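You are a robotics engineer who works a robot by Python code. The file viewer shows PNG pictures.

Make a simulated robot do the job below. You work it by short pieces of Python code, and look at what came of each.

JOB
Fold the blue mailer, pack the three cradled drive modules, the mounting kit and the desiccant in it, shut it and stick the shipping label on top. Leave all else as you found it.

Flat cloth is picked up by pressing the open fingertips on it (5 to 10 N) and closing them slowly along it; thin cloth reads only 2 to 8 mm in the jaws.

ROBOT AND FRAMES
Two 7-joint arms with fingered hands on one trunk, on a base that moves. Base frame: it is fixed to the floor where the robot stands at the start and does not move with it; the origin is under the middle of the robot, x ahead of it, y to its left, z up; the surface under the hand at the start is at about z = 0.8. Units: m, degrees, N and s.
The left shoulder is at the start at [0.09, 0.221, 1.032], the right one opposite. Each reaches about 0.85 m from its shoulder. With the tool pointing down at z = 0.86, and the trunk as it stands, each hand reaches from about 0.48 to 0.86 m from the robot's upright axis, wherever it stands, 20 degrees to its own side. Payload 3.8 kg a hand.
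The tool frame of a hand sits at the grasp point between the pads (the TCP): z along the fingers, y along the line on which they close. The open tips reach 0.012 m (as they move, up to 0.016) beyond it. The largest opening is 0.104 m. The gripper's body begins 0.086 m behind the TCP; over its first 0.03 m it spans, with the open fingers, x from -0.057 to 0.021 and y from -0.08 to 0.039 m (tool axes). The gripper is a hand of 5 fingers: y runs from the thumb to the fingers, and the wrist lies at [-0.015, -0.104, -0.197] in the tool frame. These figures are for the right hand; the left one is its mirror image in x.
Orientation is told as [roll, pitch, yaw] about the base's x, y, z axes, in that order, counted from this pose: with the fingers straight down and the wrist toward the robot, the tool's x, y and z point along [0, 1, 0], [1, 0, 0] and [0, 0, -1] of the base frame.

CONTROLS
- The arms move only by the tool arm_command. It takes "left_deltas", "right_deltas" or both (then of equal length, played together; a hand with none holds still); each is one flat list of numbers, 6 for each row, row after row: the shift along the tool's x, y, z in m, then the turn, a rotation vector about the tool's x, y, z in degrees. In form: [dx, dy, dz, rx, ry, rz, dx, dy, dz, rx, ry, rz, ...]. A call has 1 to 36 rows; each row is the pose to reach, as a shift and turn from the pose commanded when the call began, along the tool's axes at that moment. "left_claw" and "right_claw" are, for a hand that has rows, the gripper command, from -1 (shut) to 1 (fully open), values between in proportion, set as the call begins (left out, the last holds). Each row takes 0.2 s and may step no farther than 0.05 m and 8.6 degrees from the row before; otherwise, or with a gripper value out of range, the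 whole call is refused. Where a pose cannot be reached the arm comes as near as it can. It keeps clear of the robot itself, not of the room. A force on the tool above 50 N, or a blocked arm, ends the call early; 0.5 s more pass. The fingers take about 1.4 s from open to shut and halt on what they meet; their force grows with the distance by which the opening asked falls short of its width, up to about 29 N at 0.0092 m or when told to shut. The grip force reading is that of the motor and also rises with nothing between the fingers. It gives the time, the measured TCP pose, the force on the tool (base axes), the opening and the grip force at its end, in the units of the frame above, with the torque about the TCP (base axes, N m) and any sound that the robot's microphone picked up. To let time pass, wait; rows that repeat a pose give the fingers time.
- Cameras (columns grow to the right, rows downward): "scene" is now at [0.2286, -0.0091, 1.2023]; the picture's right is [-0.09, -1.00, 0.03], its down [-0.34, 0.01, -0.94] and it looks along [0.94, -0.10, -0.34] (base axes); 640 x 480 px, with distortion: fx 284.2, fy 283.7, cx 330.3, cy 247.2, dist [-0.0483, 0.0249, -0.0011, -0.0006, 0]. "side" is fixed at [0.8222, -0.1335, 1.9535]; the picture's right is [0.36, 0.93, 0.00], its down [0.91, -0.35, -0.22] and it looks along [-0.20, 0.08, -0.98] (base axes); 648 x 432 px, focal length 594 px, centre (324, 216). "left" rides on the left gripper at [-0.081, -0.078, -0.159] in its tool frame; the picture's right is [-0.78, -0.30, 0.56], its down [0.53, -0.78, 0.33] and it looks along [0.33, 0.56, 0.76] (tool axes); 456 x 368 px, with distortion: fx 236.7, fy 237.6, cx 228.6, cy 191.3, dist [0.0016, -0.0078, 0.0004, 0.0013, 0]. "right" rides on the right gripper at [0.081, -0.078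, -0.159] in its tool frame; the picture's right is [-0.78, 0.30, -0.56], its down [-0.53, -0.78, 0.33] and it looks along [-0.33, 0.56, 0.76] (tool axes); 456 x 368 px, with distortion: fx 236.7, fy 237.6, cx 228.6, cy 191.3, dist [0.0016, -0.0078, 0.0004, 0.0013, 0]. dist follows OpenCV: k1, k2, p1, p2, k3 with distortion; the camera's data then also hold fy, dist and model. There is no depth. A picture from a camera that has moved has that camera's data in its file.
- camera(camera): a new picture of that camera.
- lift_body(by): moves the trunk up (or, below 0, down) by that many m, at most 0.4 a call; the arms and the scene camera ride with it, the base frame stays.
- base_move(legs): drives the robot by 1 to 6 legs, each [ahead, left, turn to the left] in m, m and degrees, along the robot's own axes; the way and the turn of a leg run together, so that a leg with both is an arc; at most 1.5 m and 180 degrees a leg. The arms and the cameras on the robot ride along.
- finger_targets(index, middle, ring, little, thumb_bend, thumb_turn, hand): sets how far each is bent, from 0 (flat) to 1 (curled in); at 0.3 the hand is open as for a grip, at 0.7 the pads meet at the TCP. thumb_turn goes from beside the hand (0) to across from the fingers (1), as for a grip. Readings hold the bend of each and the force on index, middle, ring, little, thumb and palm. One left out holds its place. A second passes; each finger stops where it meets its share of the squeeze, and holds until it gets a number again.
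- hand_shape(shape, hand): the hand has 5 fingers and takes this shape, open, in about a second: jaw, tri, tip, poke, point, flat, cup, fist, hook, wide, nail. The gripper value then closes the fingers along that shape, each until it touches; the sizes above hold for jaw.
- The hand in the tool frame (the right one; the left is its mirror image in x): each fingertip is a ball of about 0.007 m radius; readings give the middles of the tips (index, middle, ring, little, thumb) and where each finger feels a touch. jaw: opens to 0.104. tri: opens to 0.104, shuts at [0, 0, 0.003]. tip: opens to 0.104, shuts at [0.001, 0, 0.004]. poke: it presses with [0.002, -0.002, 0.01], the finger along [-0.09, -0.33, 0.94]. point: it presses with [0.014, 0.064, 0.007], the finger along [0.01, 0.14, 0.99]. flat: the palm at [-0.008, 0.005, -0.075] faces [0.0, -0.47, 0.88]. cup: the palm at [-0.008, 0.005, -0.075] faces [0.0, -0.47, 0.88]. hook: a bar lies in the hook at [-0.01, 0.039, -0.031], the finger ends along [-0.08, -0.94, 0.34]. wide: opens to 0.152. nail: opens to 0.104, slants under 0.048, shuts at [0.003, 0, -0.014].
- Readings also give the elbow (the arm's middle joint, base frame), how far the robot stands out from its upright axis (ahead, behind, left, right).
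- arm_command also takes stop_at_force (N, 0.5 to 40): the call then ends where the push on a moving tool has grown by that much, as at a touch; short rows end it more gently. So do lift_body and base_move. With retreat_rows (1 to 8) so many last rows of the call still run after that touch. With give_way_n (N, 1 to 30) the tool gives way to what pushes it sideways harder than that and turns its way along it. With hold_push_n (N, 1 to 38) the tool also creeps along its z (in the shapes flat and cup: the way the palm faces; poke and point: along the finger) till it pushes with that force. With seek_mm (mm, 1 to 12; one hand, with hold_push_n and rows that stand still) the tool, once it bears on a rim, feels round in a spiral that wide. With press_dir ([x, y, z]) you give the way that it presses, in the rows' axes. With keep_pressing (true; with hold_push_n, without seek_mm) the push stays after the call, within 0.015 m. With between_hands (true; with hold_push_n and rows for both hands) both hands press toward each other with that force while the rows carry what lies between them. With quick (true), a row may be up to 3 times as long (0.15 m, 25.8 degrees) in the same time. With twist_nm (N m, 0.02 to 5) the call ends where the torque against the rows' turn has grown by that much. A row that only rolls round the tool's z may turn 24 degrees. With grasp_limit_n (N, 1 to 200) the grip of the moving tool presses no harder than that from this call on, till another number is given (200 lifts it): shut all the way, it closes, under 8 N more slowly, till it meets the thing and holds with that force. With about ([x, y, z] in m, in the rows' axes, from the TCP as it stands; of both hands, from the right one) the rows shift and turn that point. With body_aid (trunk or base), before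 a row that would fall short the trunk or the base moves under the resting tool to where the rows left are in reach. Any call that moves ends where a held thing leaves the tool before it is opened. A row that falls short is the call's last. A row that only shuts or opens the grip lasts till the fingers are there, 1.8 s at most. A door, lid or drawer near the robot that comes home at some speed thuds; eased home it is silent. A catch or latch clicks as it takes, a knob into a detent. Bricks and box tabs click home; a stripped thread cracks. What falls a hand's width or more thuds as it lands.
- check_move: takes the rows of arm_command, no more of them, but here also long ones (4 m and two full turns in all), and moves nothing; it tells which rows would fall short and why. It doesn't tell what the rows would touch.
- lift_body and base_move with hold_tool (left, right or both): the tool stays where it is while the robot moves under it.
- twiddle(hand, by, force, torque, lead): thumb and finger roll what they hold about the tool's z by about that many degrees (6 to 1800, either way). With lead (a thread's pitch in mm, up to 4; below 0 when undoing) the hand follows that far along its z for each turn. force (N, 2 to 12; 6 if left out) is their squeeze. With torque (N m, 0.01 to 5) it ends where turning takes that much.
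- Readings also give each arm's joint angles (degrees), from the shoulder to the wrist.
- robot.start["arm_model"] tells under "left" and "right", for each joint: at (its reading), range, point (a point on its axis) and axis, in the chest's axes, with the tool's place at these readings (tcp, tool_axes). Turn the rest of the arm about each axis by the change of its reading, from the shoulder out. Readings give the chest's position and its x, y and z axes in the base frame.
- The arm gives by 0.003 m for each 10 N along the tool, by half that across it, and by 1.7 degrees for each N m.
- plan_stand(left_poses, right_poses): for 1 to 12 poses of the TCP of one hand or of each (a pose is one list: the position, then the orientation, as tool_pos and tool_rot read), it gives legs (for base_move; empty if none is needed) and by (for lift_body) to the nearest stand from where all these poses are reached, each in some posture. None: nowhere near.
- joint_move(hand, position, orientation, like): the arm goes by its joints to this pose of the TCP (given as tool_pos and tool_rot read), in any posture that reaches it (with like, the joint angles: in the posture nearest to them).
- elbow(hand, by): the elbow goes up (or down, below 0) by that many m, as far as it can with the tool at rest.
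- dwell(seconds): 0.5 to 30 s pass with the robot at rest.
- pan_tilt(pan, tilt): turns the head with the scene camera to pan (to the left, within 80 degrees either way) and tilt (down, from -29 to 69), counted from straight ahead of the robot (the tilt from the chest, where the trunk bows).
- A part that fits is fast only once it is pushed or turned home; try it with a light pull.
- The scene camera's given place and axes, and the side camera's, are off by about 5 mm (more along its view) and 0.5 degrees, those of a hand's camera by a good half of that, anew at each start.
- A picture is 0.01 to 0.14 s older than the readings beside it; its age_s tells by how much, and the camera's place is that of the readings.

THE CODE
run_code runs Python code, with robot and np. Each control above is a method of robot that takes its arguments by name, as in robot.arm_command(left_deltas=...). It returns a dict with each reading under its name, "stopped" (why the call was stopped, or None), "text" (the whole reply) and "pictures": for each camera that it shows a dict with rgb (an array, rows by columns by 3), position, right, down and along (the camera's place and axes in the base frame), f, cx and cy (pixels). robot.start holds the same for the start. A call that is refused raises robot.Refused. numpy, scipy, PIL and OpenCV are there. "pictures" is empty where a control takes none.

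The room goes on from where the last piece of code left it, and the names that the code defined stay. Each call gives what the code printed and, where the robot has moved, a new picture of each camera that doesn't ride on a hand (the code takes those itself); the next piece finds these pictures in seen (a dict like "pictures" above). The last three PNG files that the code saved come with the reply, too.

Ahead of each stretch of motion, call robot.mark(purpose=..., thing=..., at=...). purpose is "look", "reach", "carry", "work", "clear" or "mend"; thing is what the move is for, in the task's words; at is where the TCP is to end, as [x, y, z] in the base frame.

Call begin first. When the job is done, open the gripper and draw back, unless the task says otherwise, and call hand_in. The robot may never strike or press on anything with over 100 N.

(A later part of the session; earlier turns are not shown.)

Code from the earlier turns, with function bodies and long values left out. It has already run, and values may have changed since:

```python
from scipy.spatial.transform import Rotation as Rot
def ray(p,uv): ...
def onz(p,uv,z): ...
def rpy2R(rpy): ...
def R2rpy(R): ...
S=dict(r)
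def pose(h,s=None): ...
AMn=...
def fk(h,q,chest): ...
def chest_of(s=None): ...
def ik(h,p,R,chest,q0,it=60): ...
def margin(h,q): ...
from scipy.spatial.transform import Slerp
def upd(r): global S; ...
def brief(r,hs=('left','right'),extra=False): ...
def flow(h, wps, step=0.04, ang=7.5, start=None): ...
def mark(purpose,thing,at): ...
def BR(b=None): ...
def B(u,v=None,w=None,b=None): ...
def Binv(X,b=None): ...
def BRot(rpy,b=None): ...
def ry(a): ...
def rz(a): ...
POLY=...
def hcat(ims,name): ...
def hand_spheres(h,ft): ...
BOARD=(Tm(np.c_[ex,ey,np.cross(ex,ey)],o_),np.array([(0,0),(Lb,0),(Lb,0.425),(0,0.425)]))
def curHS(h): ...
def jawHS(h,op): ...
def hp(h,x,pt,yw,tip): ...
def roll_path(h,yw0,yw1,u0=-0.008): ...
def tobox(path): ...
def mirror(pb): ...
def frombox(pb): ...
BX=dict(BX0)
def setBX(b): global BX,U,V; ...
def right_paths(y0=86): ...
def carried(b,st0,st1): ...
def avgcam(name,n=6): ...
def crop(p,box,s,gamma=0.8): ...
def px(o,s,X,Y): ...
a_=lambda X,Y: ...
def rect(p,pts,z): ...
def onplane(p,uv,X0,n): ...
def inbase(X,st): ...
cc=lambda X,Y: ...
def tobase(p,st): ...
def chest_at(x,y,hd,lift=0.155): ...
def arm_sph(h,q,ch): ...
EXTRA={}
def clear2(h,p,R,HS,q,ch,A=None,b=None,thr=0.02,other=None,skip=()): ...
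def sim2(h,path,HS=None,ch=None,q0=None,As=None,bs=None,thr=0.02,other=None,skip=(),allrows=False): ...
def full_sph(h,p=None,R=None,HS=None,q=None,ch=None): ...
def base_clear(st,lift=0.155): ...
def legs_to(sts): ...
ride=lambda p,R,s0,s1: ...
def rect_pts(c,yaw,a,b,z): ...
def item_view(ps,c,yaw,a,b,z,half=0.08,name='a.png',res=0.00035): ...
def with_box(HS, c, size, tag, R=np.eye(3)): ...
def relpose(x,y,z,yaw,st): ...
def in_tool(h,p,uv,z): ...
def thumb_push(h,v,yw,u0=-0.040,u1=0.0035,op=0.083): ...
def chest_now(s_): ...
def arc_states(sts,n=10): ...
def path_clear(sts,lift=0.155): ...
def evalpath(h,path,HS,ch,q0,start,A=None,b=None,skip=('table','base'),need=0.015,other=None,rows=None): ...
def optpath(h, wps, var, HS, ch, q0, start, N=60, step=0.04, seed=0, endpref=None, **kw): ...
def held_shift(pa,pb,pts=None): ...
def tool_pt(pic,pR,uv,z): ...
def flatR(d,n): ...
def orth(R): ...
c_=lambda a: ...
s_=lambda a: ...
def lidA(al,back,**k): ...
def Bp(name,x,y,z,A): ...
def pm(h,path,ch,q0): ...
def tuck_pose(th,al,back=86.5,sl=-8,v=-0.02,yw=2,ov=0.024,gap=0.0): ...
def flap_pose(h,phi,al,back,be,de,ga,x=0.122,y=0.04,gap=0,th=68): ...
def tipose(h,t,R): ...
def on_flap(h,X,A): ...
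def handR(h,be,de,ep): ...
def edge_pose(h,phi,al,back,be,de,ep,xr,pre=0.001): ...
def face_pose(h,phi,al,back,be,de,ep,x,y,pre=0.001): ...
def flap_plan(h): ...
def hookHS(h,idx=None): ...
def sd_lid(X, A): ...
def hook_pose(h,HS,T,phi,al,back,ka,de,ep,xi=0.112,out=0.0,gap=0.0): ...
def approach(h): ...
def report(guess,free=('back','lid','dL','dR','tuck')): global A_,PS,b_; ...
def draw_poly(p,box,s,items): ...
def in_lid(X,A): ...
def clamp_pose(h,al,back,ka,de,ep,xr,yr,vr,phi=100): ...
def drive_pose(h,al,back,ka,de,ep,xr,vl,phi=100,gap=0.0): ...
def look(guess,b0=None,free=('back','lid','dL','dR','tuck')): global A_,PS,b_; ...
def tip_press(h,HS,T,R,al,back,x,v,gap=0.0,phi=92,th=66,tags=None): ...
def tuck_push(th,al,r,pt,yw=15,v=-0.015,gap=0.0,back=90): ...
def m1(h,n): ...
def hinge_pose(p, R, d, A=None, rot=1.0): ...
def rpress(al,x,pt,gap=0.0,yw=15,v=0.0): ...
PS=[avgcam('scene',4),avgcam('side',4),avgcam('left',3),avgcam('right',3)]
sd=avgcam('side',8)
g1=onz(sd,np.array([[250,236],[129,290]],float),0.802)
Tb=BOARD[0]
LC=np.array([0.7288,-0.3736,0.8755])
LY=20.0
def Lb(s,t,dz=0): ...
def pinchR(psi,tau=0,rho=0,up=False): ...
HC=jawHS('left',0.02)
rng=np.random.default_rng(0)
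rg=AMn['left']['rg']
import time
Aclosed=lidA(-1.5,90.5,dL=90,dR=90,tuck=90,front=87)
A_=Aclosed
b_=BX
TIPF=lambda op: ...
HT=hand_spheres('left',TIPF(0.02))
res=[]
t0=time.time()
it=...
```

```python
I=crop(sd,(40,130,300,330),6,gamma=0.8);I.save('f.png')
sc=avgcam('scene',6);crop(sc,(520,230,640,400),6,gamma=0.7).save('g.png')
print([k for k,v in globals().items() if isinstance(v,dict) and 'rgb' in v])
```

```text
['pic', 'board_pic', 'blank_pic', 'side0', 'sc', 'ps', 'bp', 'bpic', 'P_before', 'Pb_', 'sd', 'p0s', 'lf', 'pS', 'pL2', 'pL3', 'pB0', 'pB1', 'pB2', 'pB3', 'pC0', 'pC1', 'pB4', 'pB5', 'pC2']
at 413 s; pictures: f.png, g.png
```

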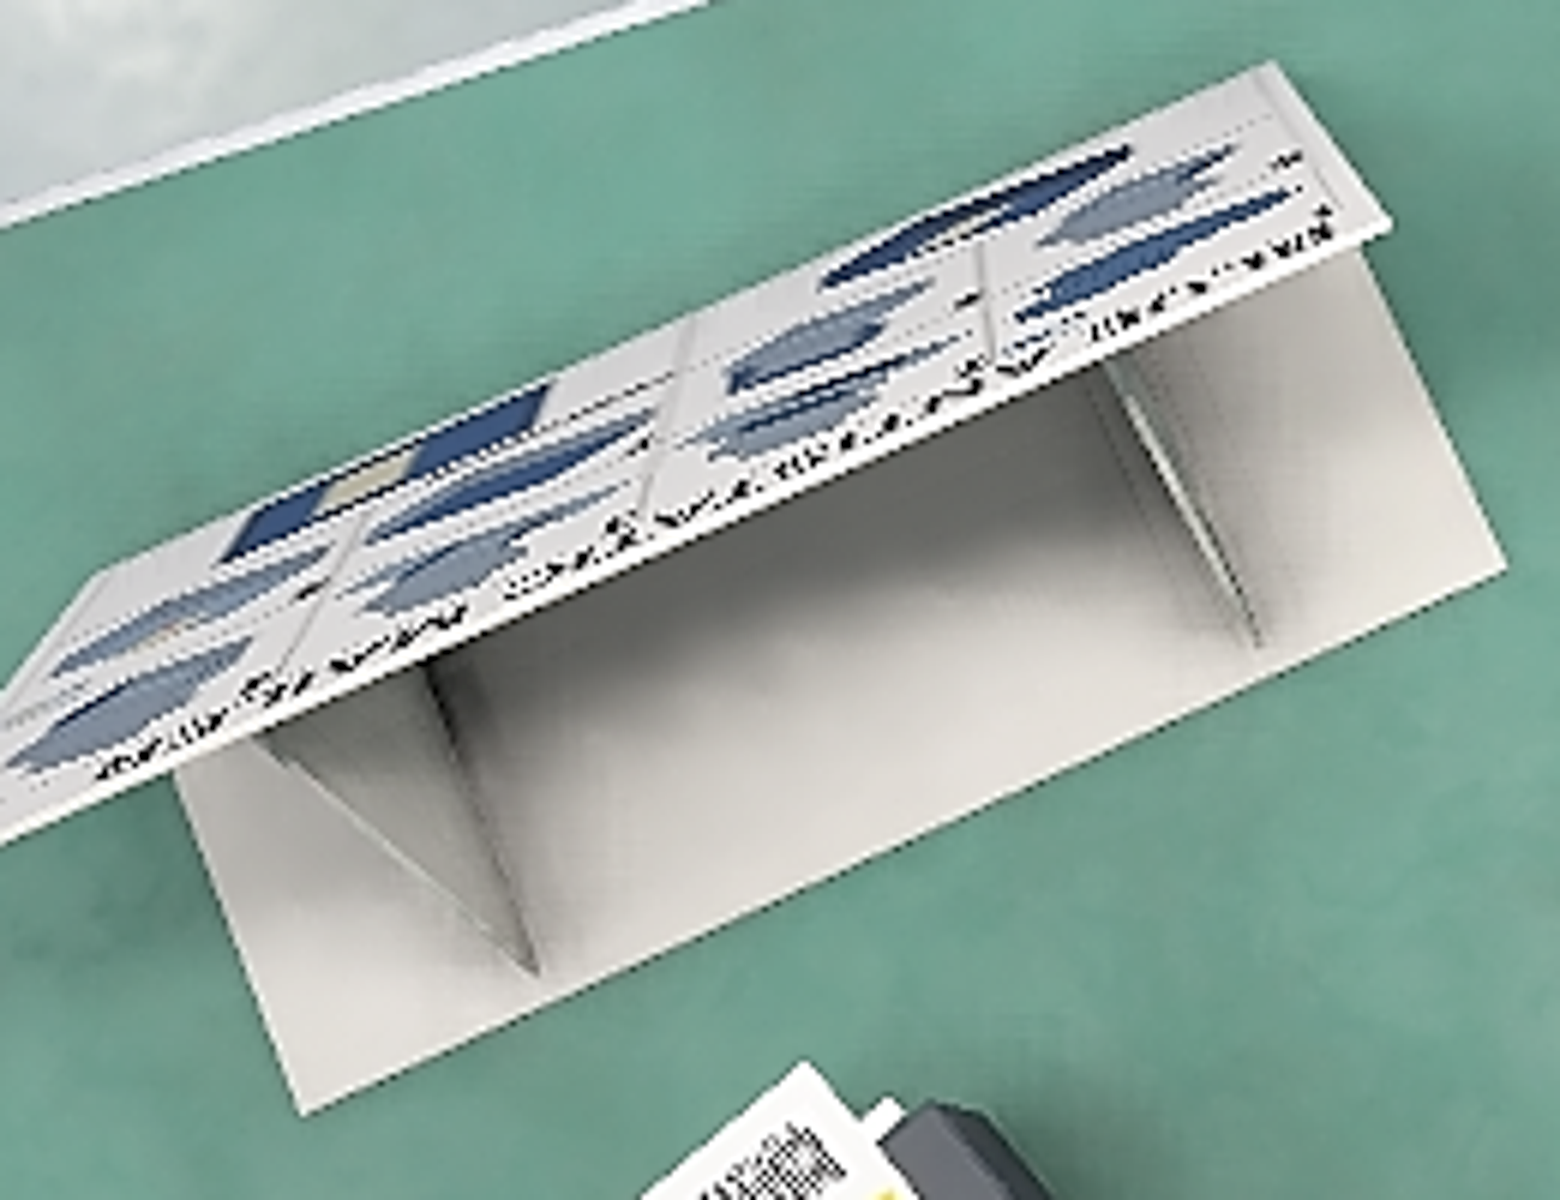

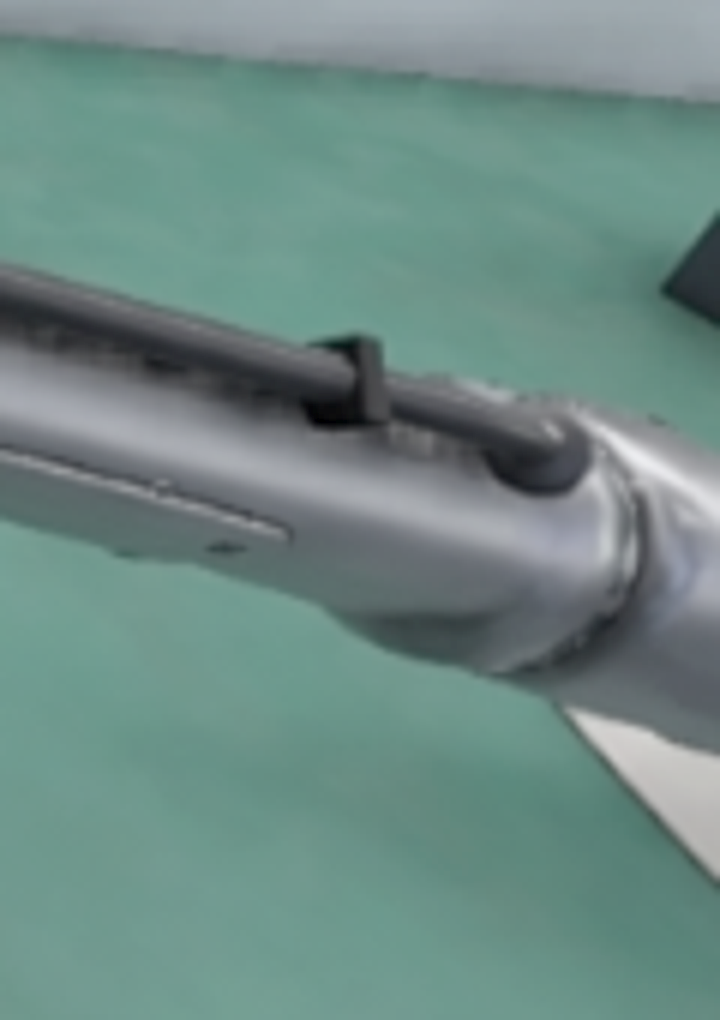

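```python
def cpx(u,v): return np.array([[40+u/6-0.5,130+v/6-0.5]])
for k,(a,b) in enumerate([((1262,648),(1105,370)),((540,975),(250,740))]):
    g=onz(sd,cpx(*a),0.803)[0];n=Tb[:3,1].copy();n[2]=0;v=ray(sd,cpx(*b))[0];X=sd['position']+v*((g-sd['position'])@n)/(v@n);print(g.round(3),X.round(3))
for nm,uv in(('top-left',(1392,225)),('bot-left',(1272,62))):
    print(nm,[onz(sd,cpx(*uv),z)[0].round(3) for z in((1.04,1.06,1.08) if 'top' in nm else(0.8,0.81))])
print('plate',onz(sd,cpx(1505,568),0.803).round(3),onz(sd,cpx(302,1115),0.803).round(3))
res=[];t0=time.time()
for it in range(6000):
    st=(rng.uniform(0.0,0.065),rng.uniform(-0.05,0.15),rng.uniform(-55,-25));psi=rng.choice([-75,-80,-85,-90])
    R=pinchR(psi);p=Lb(0.010,0.015);ch=chest_now(st)
    q,e=ik('left',p,R,ch,np.array([70,40,rng.uniform(-100,-20),70,-80,45,-30.]),it=30)
    if e>1e-3: continue
    m=margin('left',q).min()
    if m<15: continue
    o=clear2('left',p,R,HT,q,ch,A_,b_,0.05,None,('disp','table','plate'));c=min([v[1] for v in o.values()]+[0.08]);bc=base_clear(st,0.07)
    res.append((min(m,35)+min(c,0.05)*2000+min(bc[1],0.04)*500+st[1]*30+st[2]*0.1,m,c,np.round(st,3),np.round(bc,3),q.round(),fk('left',q,ch)[2][3].round(2),o,psi))
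    if time.time()-t0>30:break
res.sort(key=lambda r:-r[0]);print(it,len(res))
for ps_ in(-75,-80,-85,-90):
  for r in [r for r in res if r[8]==ps_][:4]:print(ps_,'m%.0f c%.0f'%(r[1],r[2]*1000),r[3],r[4],r[5],r[6],{k:(str(v[0]),round(v[1]*1000)) for k,v in r[7].items()})
```

```text
[ 0.577 -0.193  0.803] [ 0.535 -0.196  1.016]
[ 0.594 -0.445  0.803] [ 0.542 -0.448  0.991]
top-left [array([ 0.532, -0.11 ,  1.04 ]), array([ 0.538, -0.11 ,  1.06 ]), array([ 0.544, -0.111,  1.08 ])]
bot-left [array([ 0.387, -0.122,  0.8  ]), array([ 0.391, -0.122,  0.81 ])]
plate [[ 0.581 -0.11   0.803]] [[ 0.609 -0.528  0.803]]
3381 2951
-75 m35 c10 [  0.004   0.062 -32.74 ] [0.366 0.074] [  77.   12.  -60.   47. -105.   39.  -22.] [0.43 0.09 1.  ] {'board': ('forearm', 11), 'gus0': ('wrist', 10)}
-75 m38 c10 [  0.006   0.013 -28.83 ] [0.402 0.071] [  72.   15.  -55.   56. -110.   43.  -22.] [0.43 0.09 0.98] {'board': ('forearm', 12), 'gus0': ('wrist', 10)}
-75 m39 c9 [  0.004   0.046 -30.989] [0.377 0.074] [ 86.  16. -83.  49. -86.  31. -21.] [0.44 0.1  1.03] {'board': ('forearm', 10), 'gus0': ('wrist', 9)}
-75 m39 c10 [  0.001   0.027 -30.629] [0.395 0.076] [  76.   16.  -62.   53. -104.   40.  -22.] [0.43 0.09 0.99] {'board': ('forearm', 12), 'gus0': ('wrist', 10)}
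-80 m35 c27 [  0.025   0.052 -31.665] [0.366 0.052] [  73.   12.  -53.   52. -108.   44.  -28.] [0.45 0.1  0.98] {'board': ('forearm', 27), 'gus0': ('wrist', 27)}
-80 m38 c27 [  0.005   0.101 -42.094] [0.346 0.074] [ 83.  24. -75.  48. -86.  34. -27.] [0.47 0.11 1.02] {'board': ('forearm', 27), 'gus0': ('wrist', 27)}
-80 m41 c27 [  0.004   0.093 -42.11 ] [0.354 0.075] [  73.   22.  -53.   51. -104.   42.  -27.] [0.45 0.1  0.99] {'board': ('forearm', 28), 'gus0': ('wrist', 27)}
-80 m38 c26 [  0.019   0.084 -36.574] [0.348 0.059] [ 80.  17. -68.  48. -94.  37. -27.] [0.46 0.11 1.01] {'board': ('forearm', 28), 'gus0': ('wrist', 26)}
-85 m39 c44 [  0.029   0.132 -46.017] [0.315 0.054] [ 84.  26. -77.  49. -80.  34. -32.] [0.49 0.12 1.03] {'board': ('forearm', 45), 'gus0': ('wrist', 44)}
-85 m36 c44 [  0.034   0.142 -45.787] [0.303 0.049] [ 79.  22. -66.  46. -90.  38. -31.] [0.49 0.12 1.01] {'board': ('forearm', 45), 'gus0': ('wrist', 44)}
-85 m40 c44 [  0.032   0.126 -44.818] [0.317 0.05 ] [  74.   22.  -53.   50. -101.   43.  -31.] [0.48 0.11 0.99] {'board': ('forearm', 46), 'gus0': ('wrist', 44)}
-85 m42 c44 [  0.011   0.128 -50.505] [0.334 0.075] [ 75.  32. -58.  52. -93.  40. -32.] [0.48 0.11 1.  ] {'board': ('forearm', 45), 'gus0': ('wrist', 44)}
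-90 m43 c62 [  0.041   0.15  -52.267] [0.303 0.048] [ 70.  29. -47.  53. -99.  46. -36.] [0.5  0.12 0.98] {'board': ('forearm', 62)}
-90 m36 c53 [  0.037   0.119 -43.696] [0.319 0.044] [ 83.  24. -75.  46. -74.  39. -43.] [0.5  0.11 1.02] {'board': ('forearm', 53)}
-90 m48 c67 [  0.042   0.149 -54.341] [0.305 0.049] [ 70.  36. -53.  58. -94.  43. -33.] [0.52 0.12 0.99] {'board': ('forearm', 67)}
-90 m38 c52 [  0.019   0.142 -52.232] [0.321 0.069] [ 70.  28. -43.  48. -98.  48. -42.] [0.48 0.1  0.98] {'board': ('forearm', 52)}
at 413 s; pictures: none, as the robot has not moved
```

```python
def Linv(X): l=(np.atleast_2d(X)-LC)@rz(LY);return np.c_[l[:,0]+0.0575,0.0383-l[:,1],l[:,2]].round(4)
def dpx(u,v): return np.array([[125+u/7-0.5,290+v/7-0.5]])
for nm,uv,z in[('lab NL',(343,117),.8755),('lab NR',(107,317),.8755),('lab FR',(388,673),.8755),('lab FL',(630,463),.8755),('bar L near',(442,159),.873),('bar L far',(461,178),.873),('bar R near',(131,420),.873),('bar R far',(150,443),.873),('top NL',(490,164),.871),('top NR',(128,473),.871),('top FL',(757,492),.871),('top FR',(392,808),.871),('base NL',(550,178),.8005),('base FL',(797,485),.8005),('base FR',(450,785),.8005)]:
    print(nm,Linv(onz(sd,dpx(*uv),z)))
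crop(PS[2],(370,20,456,110),10,gamma=0.7).save('f.png')
```

```text
lab NL [[-0.0012  0.0013  0.    ]]
lab NR [[-0.0009  0.0775  0.    ]]
lab FR [[0.1144 0.0776 0.    ]]
lab FL [[0.1144 0.0002 0.    ]]
bar L near [[ 0.0233 -0.0108 -0.0025]]
bar L far [[ 0.0303 -0.0115 -0.0025]]
bar R near [[ 0.0229  0.089  -0.0025]]
bar R far [[ 0.0305  0.0888 -0.0025]]
top NL [[ 0.0321 -0.019  -0.0045]]
top NR [[ 0.0324  0.098  -0.0045]]
top FL [[ 0.1406 -0.0189 -0.0045]]
top FR [[ 0.1401  0.0979 -0.0045]]
base NL [[ 0.0332 -0.0201 -0.075 ]]
base FL [[ 0.1407 -0.0191 -0.075 ]]
base FR [[ 0.14    0.0993 -0.075 ]]
at 413 s; pictures: f.png
```

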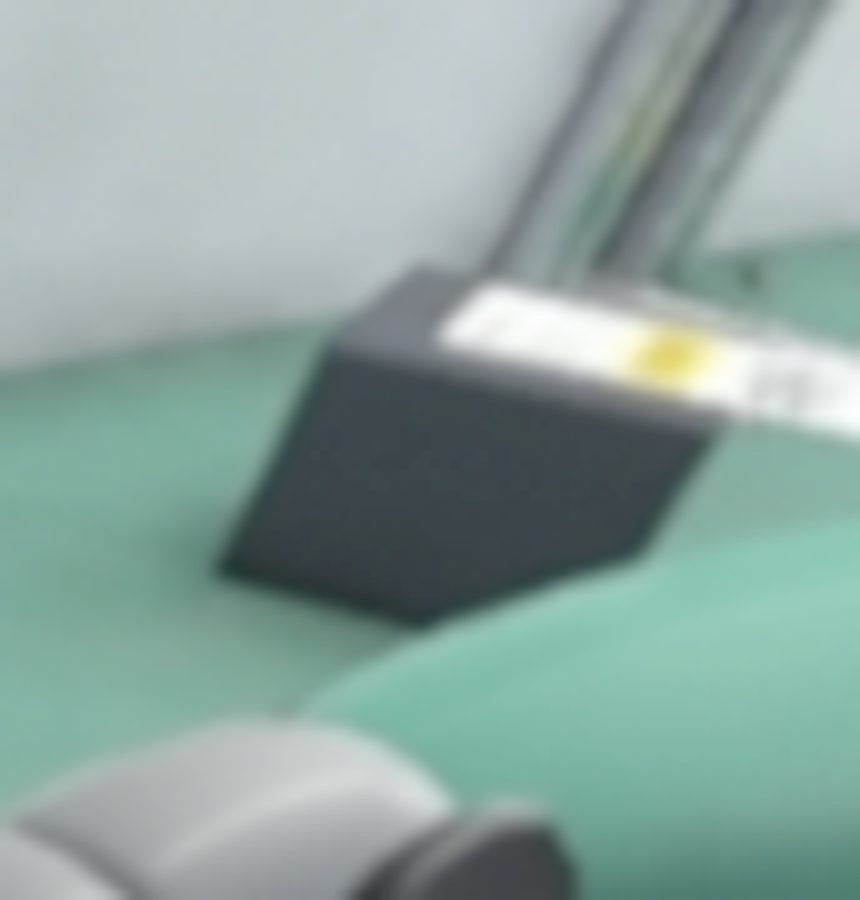

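```python
def polyT(o,ex,ey,a,b):
    T=np.eye(4);T[:3,:3]=np.c_[ex,ey,np.cross(ex,ey)];T[:3,3]=o;return T,np.array([[0,0],[a,0],[a,b],[0,b]],float)
def set_disp():
    es=rz(LY)[:,0];et=-rz(LY)[:,1];ez=np.array([0,0,1.])
    EXTRA['disp']=polyT(Lb(0.032,-0.019,-0.004),es,et,0.109,0.117);EXTRA['dfront']=polyT(Lb(0.032,-0.019,-0.004),et,-ez,0.117,0.071);EXTRA['dleft']=polyT(Lb(0.032,-0.019,-0.004),es,-ez,0.109,0.071);EXTRA['bar']=polyT(Lb(0.023,-0.011,-0.004),es,et,0.007,0.1)
set_disp()
PSI=-82;GS,GT=0.010,0.016
pick=(Lb(GS,GT),pinchR(PSI))
Rrel=rz(LY).T@pick[1]
WL=0.0805;VC=-0.02
def place(rho,dz=0,tau=0,du=0,dv=0):
    Rl=BR()@ry(rho)@Rot.from_euler('x',tau,degrees=True).as_matrix();far=B(0.0575+du,VC+dv-0.0383,WL+dz)   # far right corner
    return far+Rl@np.array([GS-0.115,0.0766-GT,0]),Rl@Rrel
for rho in(20,24,28,32):
    p,R=place(rho);X=p+HT[0]@R.T;d=sd_lid(X,Aclosed)-HT[1];print(rho,Binv(p).round(3),HT[2][d.argmin()],d.min().round(4))
HRS=jawHS('right',0.0)
def pin(u,v,yw,pt=0,dz=0): R=BRot([0,pt,yw]);return B(u,v,WL+0.007+dz)-R@np.array([0.006,0.007,0.004]),R
res=[];t0=time.time();S1=(0.03,0.10,-44)
for it in range(3000):
    st=(rng.uniform(-0.15,0.05),rng.uniform(0.1,0.5),rng.uniform(-35,30));ch=chest_now(st);bc=base_clear(st,0.07)
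    if bc[0]<0.05 or bc[1]<0.04: continue
    p,R=place(28);q,e=ik('left',p,R,ch,np.array([75,30,-58,60,-93,40,-20.]),it=30)
    if e>1e-3: continue
    yw=rng.choice([30,45,60,75]);m2=99
    for u in(0.05,-0.045):
        p2,R2=pin(u,-0.03,yw);q2,e2=ik('right',p2,R2,ch,S['right_joint angles'],it=30);m2=min(m2,margin('right',q2).min() if e2<1e-3 else -9)
    m=margin('left',q).min();W=fk('left',q,ch)[2];dsh=np.linalg.norm(W[5]-W[1])
    if min(m,m2)<10: continue
    res.append((min(m,30)+min(m2,30)-40*np.hypot(st[0]-S1[0],st[1]-S1[1])-0.15*abs(st[2]-S1[2]),m,m2,np.round(st,3),yw,q.round(),q2.round(),W[3].round(2),round(dsh,2)))
    if time.time()-t0>30:break
res.sort(key=lambda r:-r[0]);print(it,len(res))
for r in res[:14]:print('m%.0f %.0f'%r[1:3],*r[3:])
```

```text
20 [-0.041  0.002  0.116] index1 -0.0104
24 [-0.038  0.002  0.123] index1 -0.004
28 [-0.035  0.002  0.13 ] index1 0.0022
32 [-0.032  0.002  0.136] palm 0.0082
1628 648
m31 30 [0.04  0.238 0.774] 75 [ 45.  76. -41. 104. -40.  84. -60.] [ 86.  16. -77. 102.  78. -64.  -2.] [0.17 0.74 1.04] 0.43
m31 34 [0.034 0.252 0.748] 60 [ 46.  73. -42. 104. -42.  84. -58.] [ 85.  19. -77. 109.  67. -66.  18.] [0.18 0.75 1.03] 0.43
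m30 29 [0.028 0.247 0.161] 75 [ 46.  74. -42. 103. -41.  85. -59.] [ 86.  16. -77. 100.  80. -64.  -5.] [0.17 0.74 1.03] 0.43
m36 30 [ 0.022  0.28  -2.619] 30 [ 44.  75. -41. 107. -41.  79. -57.] [ 84.  16. -78. 114.  49. -79.  51.] [0.19 0.77 1.04] 0.42
m33 33 [ 0.04   0.285 -2.796] 75 [ 42.  79. -41. 111. -39.  76. -58.] [ 85.  20. -76. 105.  81. -65.  -6.] [0.19 0.78 1.05] 0.4
m31 29 [ 0.007  0.258 -1.938] 60 [ 47.  72. -42. 101. -42.  84. -58.] [ 86.  16. -77. 101.  70. -65.  11.] [0.17 0.75 1.03] 0.44
m36 34 [ 0.016  0.301 -1.315] 60 [ 48.  69. -43. 106. -45.  79. -53.] [ 84.  25. -76. 110.  71. -65.  11.] [0.19 0.78 1.02] 0.42
m36 30 [-0.024  0.314 -6.184] 30 [ 48.  70. -42. 101. -44.  79. -53.] [ 85.  17. -77. 107.  53. -74.  41.] [0.19 0.78 1.02] 0.44
m37 34 [ 0.004  0.315 -4.703] 60 [ 46.  72. -42. 107. -43.  76. -53.] [ 85.  22. -76. 106.  74. -65.   6.] [0.2  0.79 1.03] 0.42
m36 31 [-0.028  0.32  -6.597] 30 [ 48.  69. -42. 101. -44.  79. -53.] [ 85.  17. -77. 106.  54. -73.  40.] [0.19 0.78 1.02] 0.44
m29 36 [0.027 0.256 3.682] 75 [ 51.  66. -44. 101. -46.  86. -55.] [ 85.  23. -75. 105.  79. -64.  -3.] [0.17 0.74 1.01] 0.44
m34 33 [-0.02   0.311 -3.193] 60 [ 51.  65. -44. 100. -47.  81. -52.] [ 85.  22. -75. 101.  76. -64.   3.] [0.19 0.78 1.01] 0.45
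m30 30 [ 0.021  0.331 -8.116] 75 [ 40.  82. -40. 114. -38.  69. -57.] [ 85.  20. -76. 101.  87. -66. -16.] [0.21 0.82 1.06] 0.39
m33 29 [ 0.022  0.276 -0.257] 30 [ 48.  71. -43. 105. -43.  82. -55.] [ 84.  18. -78. 115.  48. -80.  53.] [0.18 0.77 1.02] 0.43
at 413 s; pictures: none, as the robot has not moved
```

```python
S0=tuple(S['robot x, y, heading']);S1=(0.025,0.10,-43);S2p=(0.02,0.28,-1)
def plan_label(S1,S2p,carry,verbose=True):
    out={}
    c0=ride(*carry,S1,S0);pl,Rl=pose('left')
    mid=(pl+np.array([-0.01,0.07,0.06]),Slerp([0,1],Rot.from_matrix([Rl,c0[1]]))(0.3).as_matrix())
    P1=flow('left',[mid,c0],step=0.04,ang=8);out['P1']=P1
    print('-- roll',len(P1));q,w=sim2('left',P1,HT,As=Aclosed,thr=0.02);print(q.round())
    sts=arc_states([S1],10);print('-- drive');path_clear([S1],0.07)
    sim2('left',[ride(*c0,S0,s) for s in sts],HT,ch=[chest_now(s) for s in sts],q0=q,As=Aclosed,thr=0.03)
    ch=chest_now(S1);z=pick[1][:,2];pre=(pick[0]-0.05*z+rz(LY)@[-0.004,0,0],pick[1]);w1=(pick[0]-0.17*z+[0.012,0,0.04],pick[1])
    P2=flow('left',[w1,pre],start=carry)+[(pick[0]-0.025*z,pick[1]),pick];print('-- in',len(P2));q,w=sim2('left',P2,HT,ch=ch,q0=q,As=Aclosed,thr=0.02);print(q.round())
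    up=(pick[0]+[0,0,0.04],rz(LY)@ry(12)@Rrel);w2=(pick[0]-0.17*z+[0.015,0,0.085],up[1]);c1=(carry[0],up[1])
    P3=flow('left',[up,w2,c1],start=pick);print('-- out',len(P3));q1,w=sim2('left',P3[:2],HT,ch=ch,q0=q,As=Aclosed,thr=0.02);print(q1.round());q,w=sim2('left',P3,HT,ch=ch,q0=q,As=Aclosed,thr=0.02);print(q.round())
    c2=ride(*c1,S1,S2p);ch=chest_now(S2p);P4=flow('left',[place(28,0.03),place(28)],start=c2);print('-- place',len(P4),c2[0].round(3));q,w=sim2('left',P4,HT,ch=ch,q0=q,As=Aclosed,thr=0.02);print(q.round())
    return out
carry=(np.array([0.64,-0.03,0.99]),pinchR(-80))
o=plan_label(S1,S2p,carry)
pr,Rr=pose('right');rc=(pr+rz(S0[2])@np.array([0.0,-0.07,0.075]),rz(S0[2])@rpy2R([0,-5,25]))
PR=flow('right',[rc]);q,w=sim2('right',PR,As=Aclosed);sts=arc_states([S1],12)
sim2('right',[ride(*rc,S0,s) for s in sts],ch=[chest_now(s) for s in sts],q0=q,As=Aclosed,thr=0.04)
```

```text
-- roll 19
l 18 [0.385 0.744 0.99 ] e0 j5:5 el [-0.1   0.82  1.23] 
[ 22. 117. -27. 119. 159. -21. 118.]
-- drive
leg clearance 0.178, knee to table edge 0.055
l 0 [0.442 0.682 0.99 ] e0 j5:5 el [-0.03  0.8   1.23] 
l 1 [0.493 0.614 0.99 ] e0 j5:5 el [0.03 0.78 1.23] 
l 2 [0.537 0.542 0.99 ] e0 j5:5 el [0.09 0.75 1.23] 
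l 3 [0.575 0.466 0.99 ] e0 j5:5 el [0.15 0.71 1.23] 
l 4 [0.605 0.387 0.99 ] e0 j5:5 el [0.21 0.67 1.23] 
l 5 [0.628 0.306 0.99 ] e0 j5:5 el [0.26 0.63 1.23] 
l 6 [0.643 0.223 0.99 ] e0 j5:5 el [0.3  0.58 1.23] 
l 7 [0.65  0.139 0.99 ] e0 j5:5 el [0.34 0.52 1.23] 
l 8 [0.649 0.054 0.99 ] e0 j5:5 el [0.38 0.47 1.23] 
l 9 [ 0.64 -0.03  0.99] e0 j5:5 el [0.41 0.41 1.23] 
-- in 10
l 3 [ 0.664 -0.172  0.927] e0 j5:6 el [0.5  0.28 1.19] 
l 4 [ 0.665 -0.209  0.912] e0 j5:4 el [0.51 0.25 1.18] 
l 5 [ 0.665 -0.246  0.899] e0 j5:2 el [0.51 0.21 1.17] wrist-board:46
l 6 [ 0.666 -0.283  0.887] e0 j5:1 el [0.51 0.18 1.15] wrist-board:43
l 7 [ 0.666 -0.321  0.876] e10 j1:1 el [0.51 0.15 1.14] wrist-board:38 index3-disp:14 index3-dfront:10 index3-dleft:10 index3-bar:15
l 8 [ 0.673 -0.344  0.876] e32 j1:1 el [0.51 0.15 1.14] wrist-board:29 index3-disp:13 index2-dfront:2 index2-dleft:2 index3-bar:7
l 9 [ 0.677 -0.369  0.876] e53 j1:1 el [0.51 0.15 1.14] wrist-board:20 index3-disp:17 index1-dfront:-2 index1-dleft:-2 middle2-bar:9
[-65. 146.  49.  76. 135. -10. 153.]
-- out 11
l 0 [ 0.677 -0.369  0.902] e44 j1:1 el [0.51 0.15 1.15] wrist-board:24 index1-disp:6 index1-dfront:3 index1-dleft:3 index2-bar:2
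l 1 [ 0.676 -0.362  0.925] e31 j1:1 el [0.51 0.15 1.15] wrist-board:35 index1-disp:11 index1-dfront:11 index1-dleft:11 index1-bar:7
[-65. 146.  53.  70. 162. -18. 135.]
l 0 [ 0.677 -0.369  0.902] e44 j1:1 el [0.51 0.15 1.15] wrist-board:24 index1-disp:6 index1-dfront:3 index1-dleft:3 index2-bar:2
l 1 [ 0.676 -0.362  0.925] e31 j1:1 el [0.51 0.15 1.15] wrist-board:35 index1-disp:11 index1-dfront:11 index1-dleft:11 index1-bar:7
l 2 [ 0.675 -0.326  0.938] e3 j1:1 el [0.51 0.15 1.15] 
l 3 [ 0.673 -0.289  0.945] e0 j5:2 el [0.52 0.19 1.15] 
l 4 [ 0.671 -0.252  0.951] e0 j5:4 el [0.51 0.23 1.16] 
l 5 [ 0.669 -0.215  0.958] e0 j5:7 el [0.51 0.26 1.17] 
l 10 [ 0.64 -0.03  0.99] e0 j7:18 el [0.42 0.42 1.02] 
[ -9.  71.  29. 113. 109. -57. 154.]
-- place 9 [0.564 0.595 0.99 ]
l 8 [0.448 0.432 0.931] e0 j6:28 el [0.18 0.75 0.98] index1-lid:2
[ 33.  63. -23. 105. 129. -87. 131.]
r 2 [0.401 0.347 1.012] e0 j4:18 el [ 0.27 -0.04  1.07] 
r 6 [ 0.431 -0.027  1.012] e0 j4:18 el [ 0.12 -0.29  1.07] little3-board:47
r 7 [ 0.419 -0.08   1.012] e0 j4:18 el [ 0.09 -0.31  1.07] ring3-board:26
r 8 [ 0.403 -0.132  1.012] e0 j4:18 el [ 0.05 -0.34  1.07] index3-board:39
r 9 [ 0.382 -0.182  1.012] e0 j4:18 el [ 0.02 -0.36  1.07] index3-board:60
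r 11 [ 0.33  -0.278  1.012] e0 j4:18 el [-0.06 -0.4   1.07]
at 413 s; pictures: none, as the robot has not moved
```

```python
S1=(0.015,0.10,-43);ch1=chest_now(S1);z=pick[1][:,2]
pre=(pick[0]-0.05*z+rz(LY)@[-0.004,0,0],pick[1]);w1=(pick[0]-0.17*z+[0.012,0,0.04],pick[1])
carry=(np.array([0.645,-0.04,0.98]),pinchR(-80))
Pin=flow('left',[w1,pre],start=carry)+[(pick[0]-0.025*z,pick[1]),pick]
for q3 in(-50,-70,-90):
  for br in 'AB':
    q,e=ik('left',*pick,ch1,np.array([75,22,q3,50,-95,40,-30.]))
    if br=='A': q=q+np.array([0,0,0,0,180,-2*q[5],180]);q,e=ik('left',*pick,ch1,q)
    qp=q.copy();ms=[]
    for p,R in Pin[::-1]+[carry]: q,e=ik('left',p,R,ch1,q);ms.append(margin('left',q).min())
    qc=q.copy();c2=ride(*carry,S1,S2p);ch=chest_now(S2p)
    for p,R in flow('left',[place(28,0.03),place(28)],start=c2): q,e=ik('left',p,R,ch,q);ms.append(margin('left',q).min())
    print(br,'pick',qp.round(),'carry',qc.round(),fk('left',qc,ch1)[2][3].round(2),'place',q.round(),'min m %.0f'%min(ms))
best=[]
for it in range(150):
    d=np.array([rng.uniform(-0.06,0.02),rng.uniform(-0.2,0),rng.uniform(0.02,0.09)]);rpy=[rng.uniform(-10,15),rng.uniform(-5,15),rng.uniform(5,45)]
    rc=(pr+rz(S0[2])@d,rz(S0[2])@rpy2R(rpy));q=np.array(S['right_joint angles'])
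    for p,R in flow('right',[rc]):q,e=ik('right',p,R,chest_of(),q)
    m=margin('right',q).min();c=0.08
    if m<15: continue
    for s in arc_states([S1],8)[3:]:
        o=clear2('right',*ride(*rc,S0,s),curHS('right'),q,chest_now(s),Aclosed,BX,0.05,None,tuple(POLY));c=min([c]+[v[1] for v in o.values()])
    best.append((min(m,24)+1000*min(c,0.06)-60*np.linalg.norm(d),m,c,d.round(3),np.round(rpy),q.round()))
best.sort(key=lambda r:-r[0])
for r in best[:6]:print('m%.0f c%.3f'%r[1:3],*r[3:])
```

```text
A pick [ 74.  23. -56.  52.  79. -42. 152.] carry [ 48.  99. -44. 115. 121. -32. 146.] [0.42 0.42 1.13] place [ 51.  73. -48. 105. 139. -80. 123.] min m 9
B pick [  74.   23.  -56.   52. -101.   42.  -28.] carry [ 48.  99. -44. 115. -59.  32. -34.] [0.42 0.42 1.13] place [ 51.  73. -48. 105. -41.  80. -57.] min m 21
A pick [ 78.  25. -66.  52.  87. -38. 153.] carry [ 64.  97. -58. 115. 117. -35. 148.] [0.42 0.43 1.12] place [ 64.  75. -63. 105. 143. -77. 120.] min m 8
B pick [ 78.  25. -66.  52. -93.  38. -27.] carry [ 64.  97. -58. 115. -63.  35. -32.] [0.42 0.43 1.12] place [ 64.  75. -63. 105. -37.  77. -60.] min m 21
A pick [ 83.  27. -76.  52.  96. -34. 152.] carry [ 79.  96. -73. 115. 114. -36. 149.] [0.42 0.43 1.11] place [ 77.  76. -78. 105. 146. -76. 118.] min m 8
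B pick [ 83.  27. -76.  52. -84.  34. -28.] carry [ 80.  96. -73. 115. -66.  36. -31.] [0.42 0.43 1.11] place [ 77.  76. -78. 105. -34.  76. -62.] min m 21
m23 c0.060 [-0.033 -0.044  0.09 ] [ 8.  1. 40.] [ 88.  45. -54. 121.  82. -83.  34.]
m20 c0.072 [-0.055 -0.034  0.085] [ 8.  5. 31.] [ 89.  41. -55. 124.  78. -91.  49.]
m24 c0.069 [-0.045 -0.157  0.082] [15. 14. 24.] [ 84.  61. -48. 120.  93. -91.  39.]
m17 c0.060 [-0.057 -0.08   0.025] [ 1. 10. 40.] [ 86.  49. -61. 127.  78. -87.  33.]
m18 c0.063 [-0.033 -0.082  0.08 ] [ 2.  3. 26.] [ 89.  48. -56. 126.  74. -90.  46.]
m29 c0.057 [-0.029 -0.164  0.078] [12.  8. 41.] [ 84.  61. -50. 115.  98. -85.  16.]
at 413 s; pictures: none, as the robot has not moved
```

```python
carry=(np.array([0.66,-0.17,0.965]),pinchR(-81))
w1=(pick[0]-0.11*z+[0.002,0,0.025],pick[1])
Pin=flow('left',[w1,pre],start=carry)+[(pick[0]-0.025*z,pick[1]),pick]
c0=ride(*carry,S1,S0);print(c0[0],R2rpy(c0[1]))
q0=np.array(S['left_joint angles']);QC={}
for br in 'AB':
    q,e=ik('left',*pick,ch1,np.array([75,22,-60,50,-95,40,-30.]))
    if br=='A': q=q+np.array([0,0,0,0,180,-2*q[5],180]);q,e=ik('left',*pick,ch1,q)
    qp=q.copy();ms=[]
    for p,R in Pin[::-1]+[carry]: q,e=ik('left',p,R,ch1,q);ms.append(margin('left',q).min())
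    qc=q.copy();QC[br]=qc;c2=ride(*carry,S1,S2p);ch=chest_now(S2p)
    for p,R in flow('left',[place(28,0.03),place(28)],start=c2): q,e=ik('left',p,R,ch,q);ms.append(margin('left',q).min())
    print(br,'pick',qp.round(),'carry',qc.round(),fk('left',qc,ch1)[2][3].round(2),'place',q.round(),'min m %.0f'%min(ms))
    for t in np.linspace(0,1,11):
        qq=q0+(qc-q0)*t;p,R=fk('left',qq,chest_of())[:2];o=clear2('left',p,R,HT,qq,chest_of(),Aclosed,BX,0.05);print('  ',p.round(3),np.round(R2rpy(R)),{k:(str(v[0]),round(v[1]*1000)) for k,v in o.items() if k in('lid','table','sL')})
sts=arc_states([S1],10)
sim2('left',[ride(*c0,S0,s) for s in sts],HT,ch=[chest_now(s) for s in sts],q0=QC['B'],As=Aclosed,thr=0.04)
sim2('left',Pin,HT,ch=ch1,q0=QC['B'],As=Aclosed,thr=0.025)
```

```text
solution.py:74: UserWarning: Gimbal lock detected. Setting third angle to zero since it is not possible to uniquely determine all angles.
[0.5157 0.6853 0.965 ] [-152.7   90.     0. ]
A pick [ 76.  24. -61.  52.  83. -40. 152.] carry [ 67.  68. -54. 101.  90. -44. 166.] [0.48 0.32 1.04] place [ 55.  74. -52. 105. 140. -79. 122.] min m 6
   [0.433 0.531 0.934] [-40.  -8. -12.] {'sL': ('thumb3', 46), 'lid': ('thumb3', 44)}
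   [0.439 0.535 0.939] [-48.   0.  -2.] {}
   [0.447 0.541 0.945] [-55.   9.   6.] {}
   [0.456 0.549 0.951] [-61.  18.  14.] {}
   [0.467 0.561 0.956] [-66.  28.  21.] {}
   [0.478 0.575 0.96 ] [-71.  38.  28.] {}
   [0.488 0.592 0.964] [-75.  48.  35.] {}
   [0.498 0.612 0.966] [-79.  59.  42.] {}
   [0.506 0.635 0.967] [-83.  69.  49.] {}
   [0.512 0.659 0.967] [-87.  80.  55.] {}
   [0.516 0.685 0.965] [-80.  90.  73.] {}
B pick [ 76.  24. -61.  52. -97.  40. -28.] carry [ 67.  68. -54. 101. -90.  44. -14.] [0.48 0.32 1.04] place [ 55.  74. -52. 105. -40.  79. -58.] min m 26
   [0.433 0.531 0.934] [-40.  -8. -12.] {'sL': ('thumb3', 46), 'lid': ('thumb3', 44)}
   [0.488 0.584 0.933] [-22. -21.  -9.] {'sL': ('thumb3', 40), 'lid': ('thumb3', 46)}
   [0.529 0.634 0.957] [  1. -34. -16.] {}
   [0.554 0.67  0.998] [ 30. -41. -33.] {}
   [0.564 0.686 1.042] [ 61. -37. -55.] {}
   [0.562 0.681 1.077] [ 85. -24. -71.] {}
   [0.554 0.663 1.094] [100.  -4. -79.] {}
   [0.544 0.644 1.086] [110.  18. -83.] {}
   [0.533 0.634 1.055] [117.  41. -84.] {}
   [0.525 0.647 1.011] [122.  66. -84.] {}
   [0.516 0.685 0.965] [-80.  90.  73.] {}
l 1 [0.608 0.531 0.965] e0 j4:43 el [0.14 0.77 1.04] middle1-back:40 middle1-tL:40 middle1-iL:40 middle1-lid:40 middle1-dL:40
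l 9 [ 0.66  -0.17   0.965] e0 j4:43 el [0.48 0.32 1.04] 
l 1 [ 0.662 -0.225  0.921] e0 j4:53 el [0.49 0.27 1.01] wrist-board:48
l 2 [ 0.663 -0.256  0.903] e0 j4:59 el [0.49 0.24 1.  ] wrist-board:37
l 3 [ 0.664 -0.288  0.888] e0 j5:64 el [0.49 0.21 0.99] wrist-board:36
l 4 [ 0.666 -0.321  0.876] e0 j4:59 el [0.48 0.17 0.99] wrist-board:41 index3-disp:14 index3-dfront:10 index3-dleft:10 index3-bar:15
l 5 [ 0.673 -0.344  0.876] e0 j4:51 el [0.48 0.14 0.99] wrist-board:46 index3-disp:13 index2-dfront:2 index2-dleft:2 index3-bar:7
l 6 [ 0.677 -0.369  0.876] e0 j4:42 el [0.47 0.11 1.  ] forearm-board:36 index3-disp:17 index1-dfront:-2 index1-dleft:-2 middle2-bar:9
at 413 s; pictures: none, as the robot has not moved
```

```python
mark('reach','shipping label',c0[0])
r=upd(robot.hand_shape(shape='tip',hand='left'));brief(r,('left',),True)
PS=[avgcam('scene',4),avgcam('side',4),avgcam('left',3),avgcam('right',3)]
hcat([crop(PS[2],(0,0,456,368),2,gamma=0.7),crop(PS[3],(0,0,456,368),2,gamma=0.7)],'f.png')
hcat([crop(PS[0],(170,190,330,320),6,gamma=0.7),crop(PS[1],(540,0,648,100),7)],'g.png')
```

```text
t 414.3 stopped: None
  left [0.4331, 0.5289, 0.9329] [-39.9, -7.6, -11.8] F [0.1, -0.3, -0.8] T [-0.03, 0.0, -0.01] op 0.0917 g 0.1 ff [0.0, 0.0, 0.0, 0.0, 0.0, 0.0] q [49.7, 51.1, -32.4, 105.8, 89.2, -56.2, 20.0]
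    bend [0.31, 0.92, 0.93, 0.92, 0.34, 0.93] tips [[0.0, 0.0581, 0.0023], [0.009, -0.0041, -0.0448], [0.0247, -0.0069, -0.0521], [0.0373, -0.0077, -0.0568], [-0.005, -0.0606, 0.0011]]
at 416 s; pictures: scene, side, f.png, g.png
```

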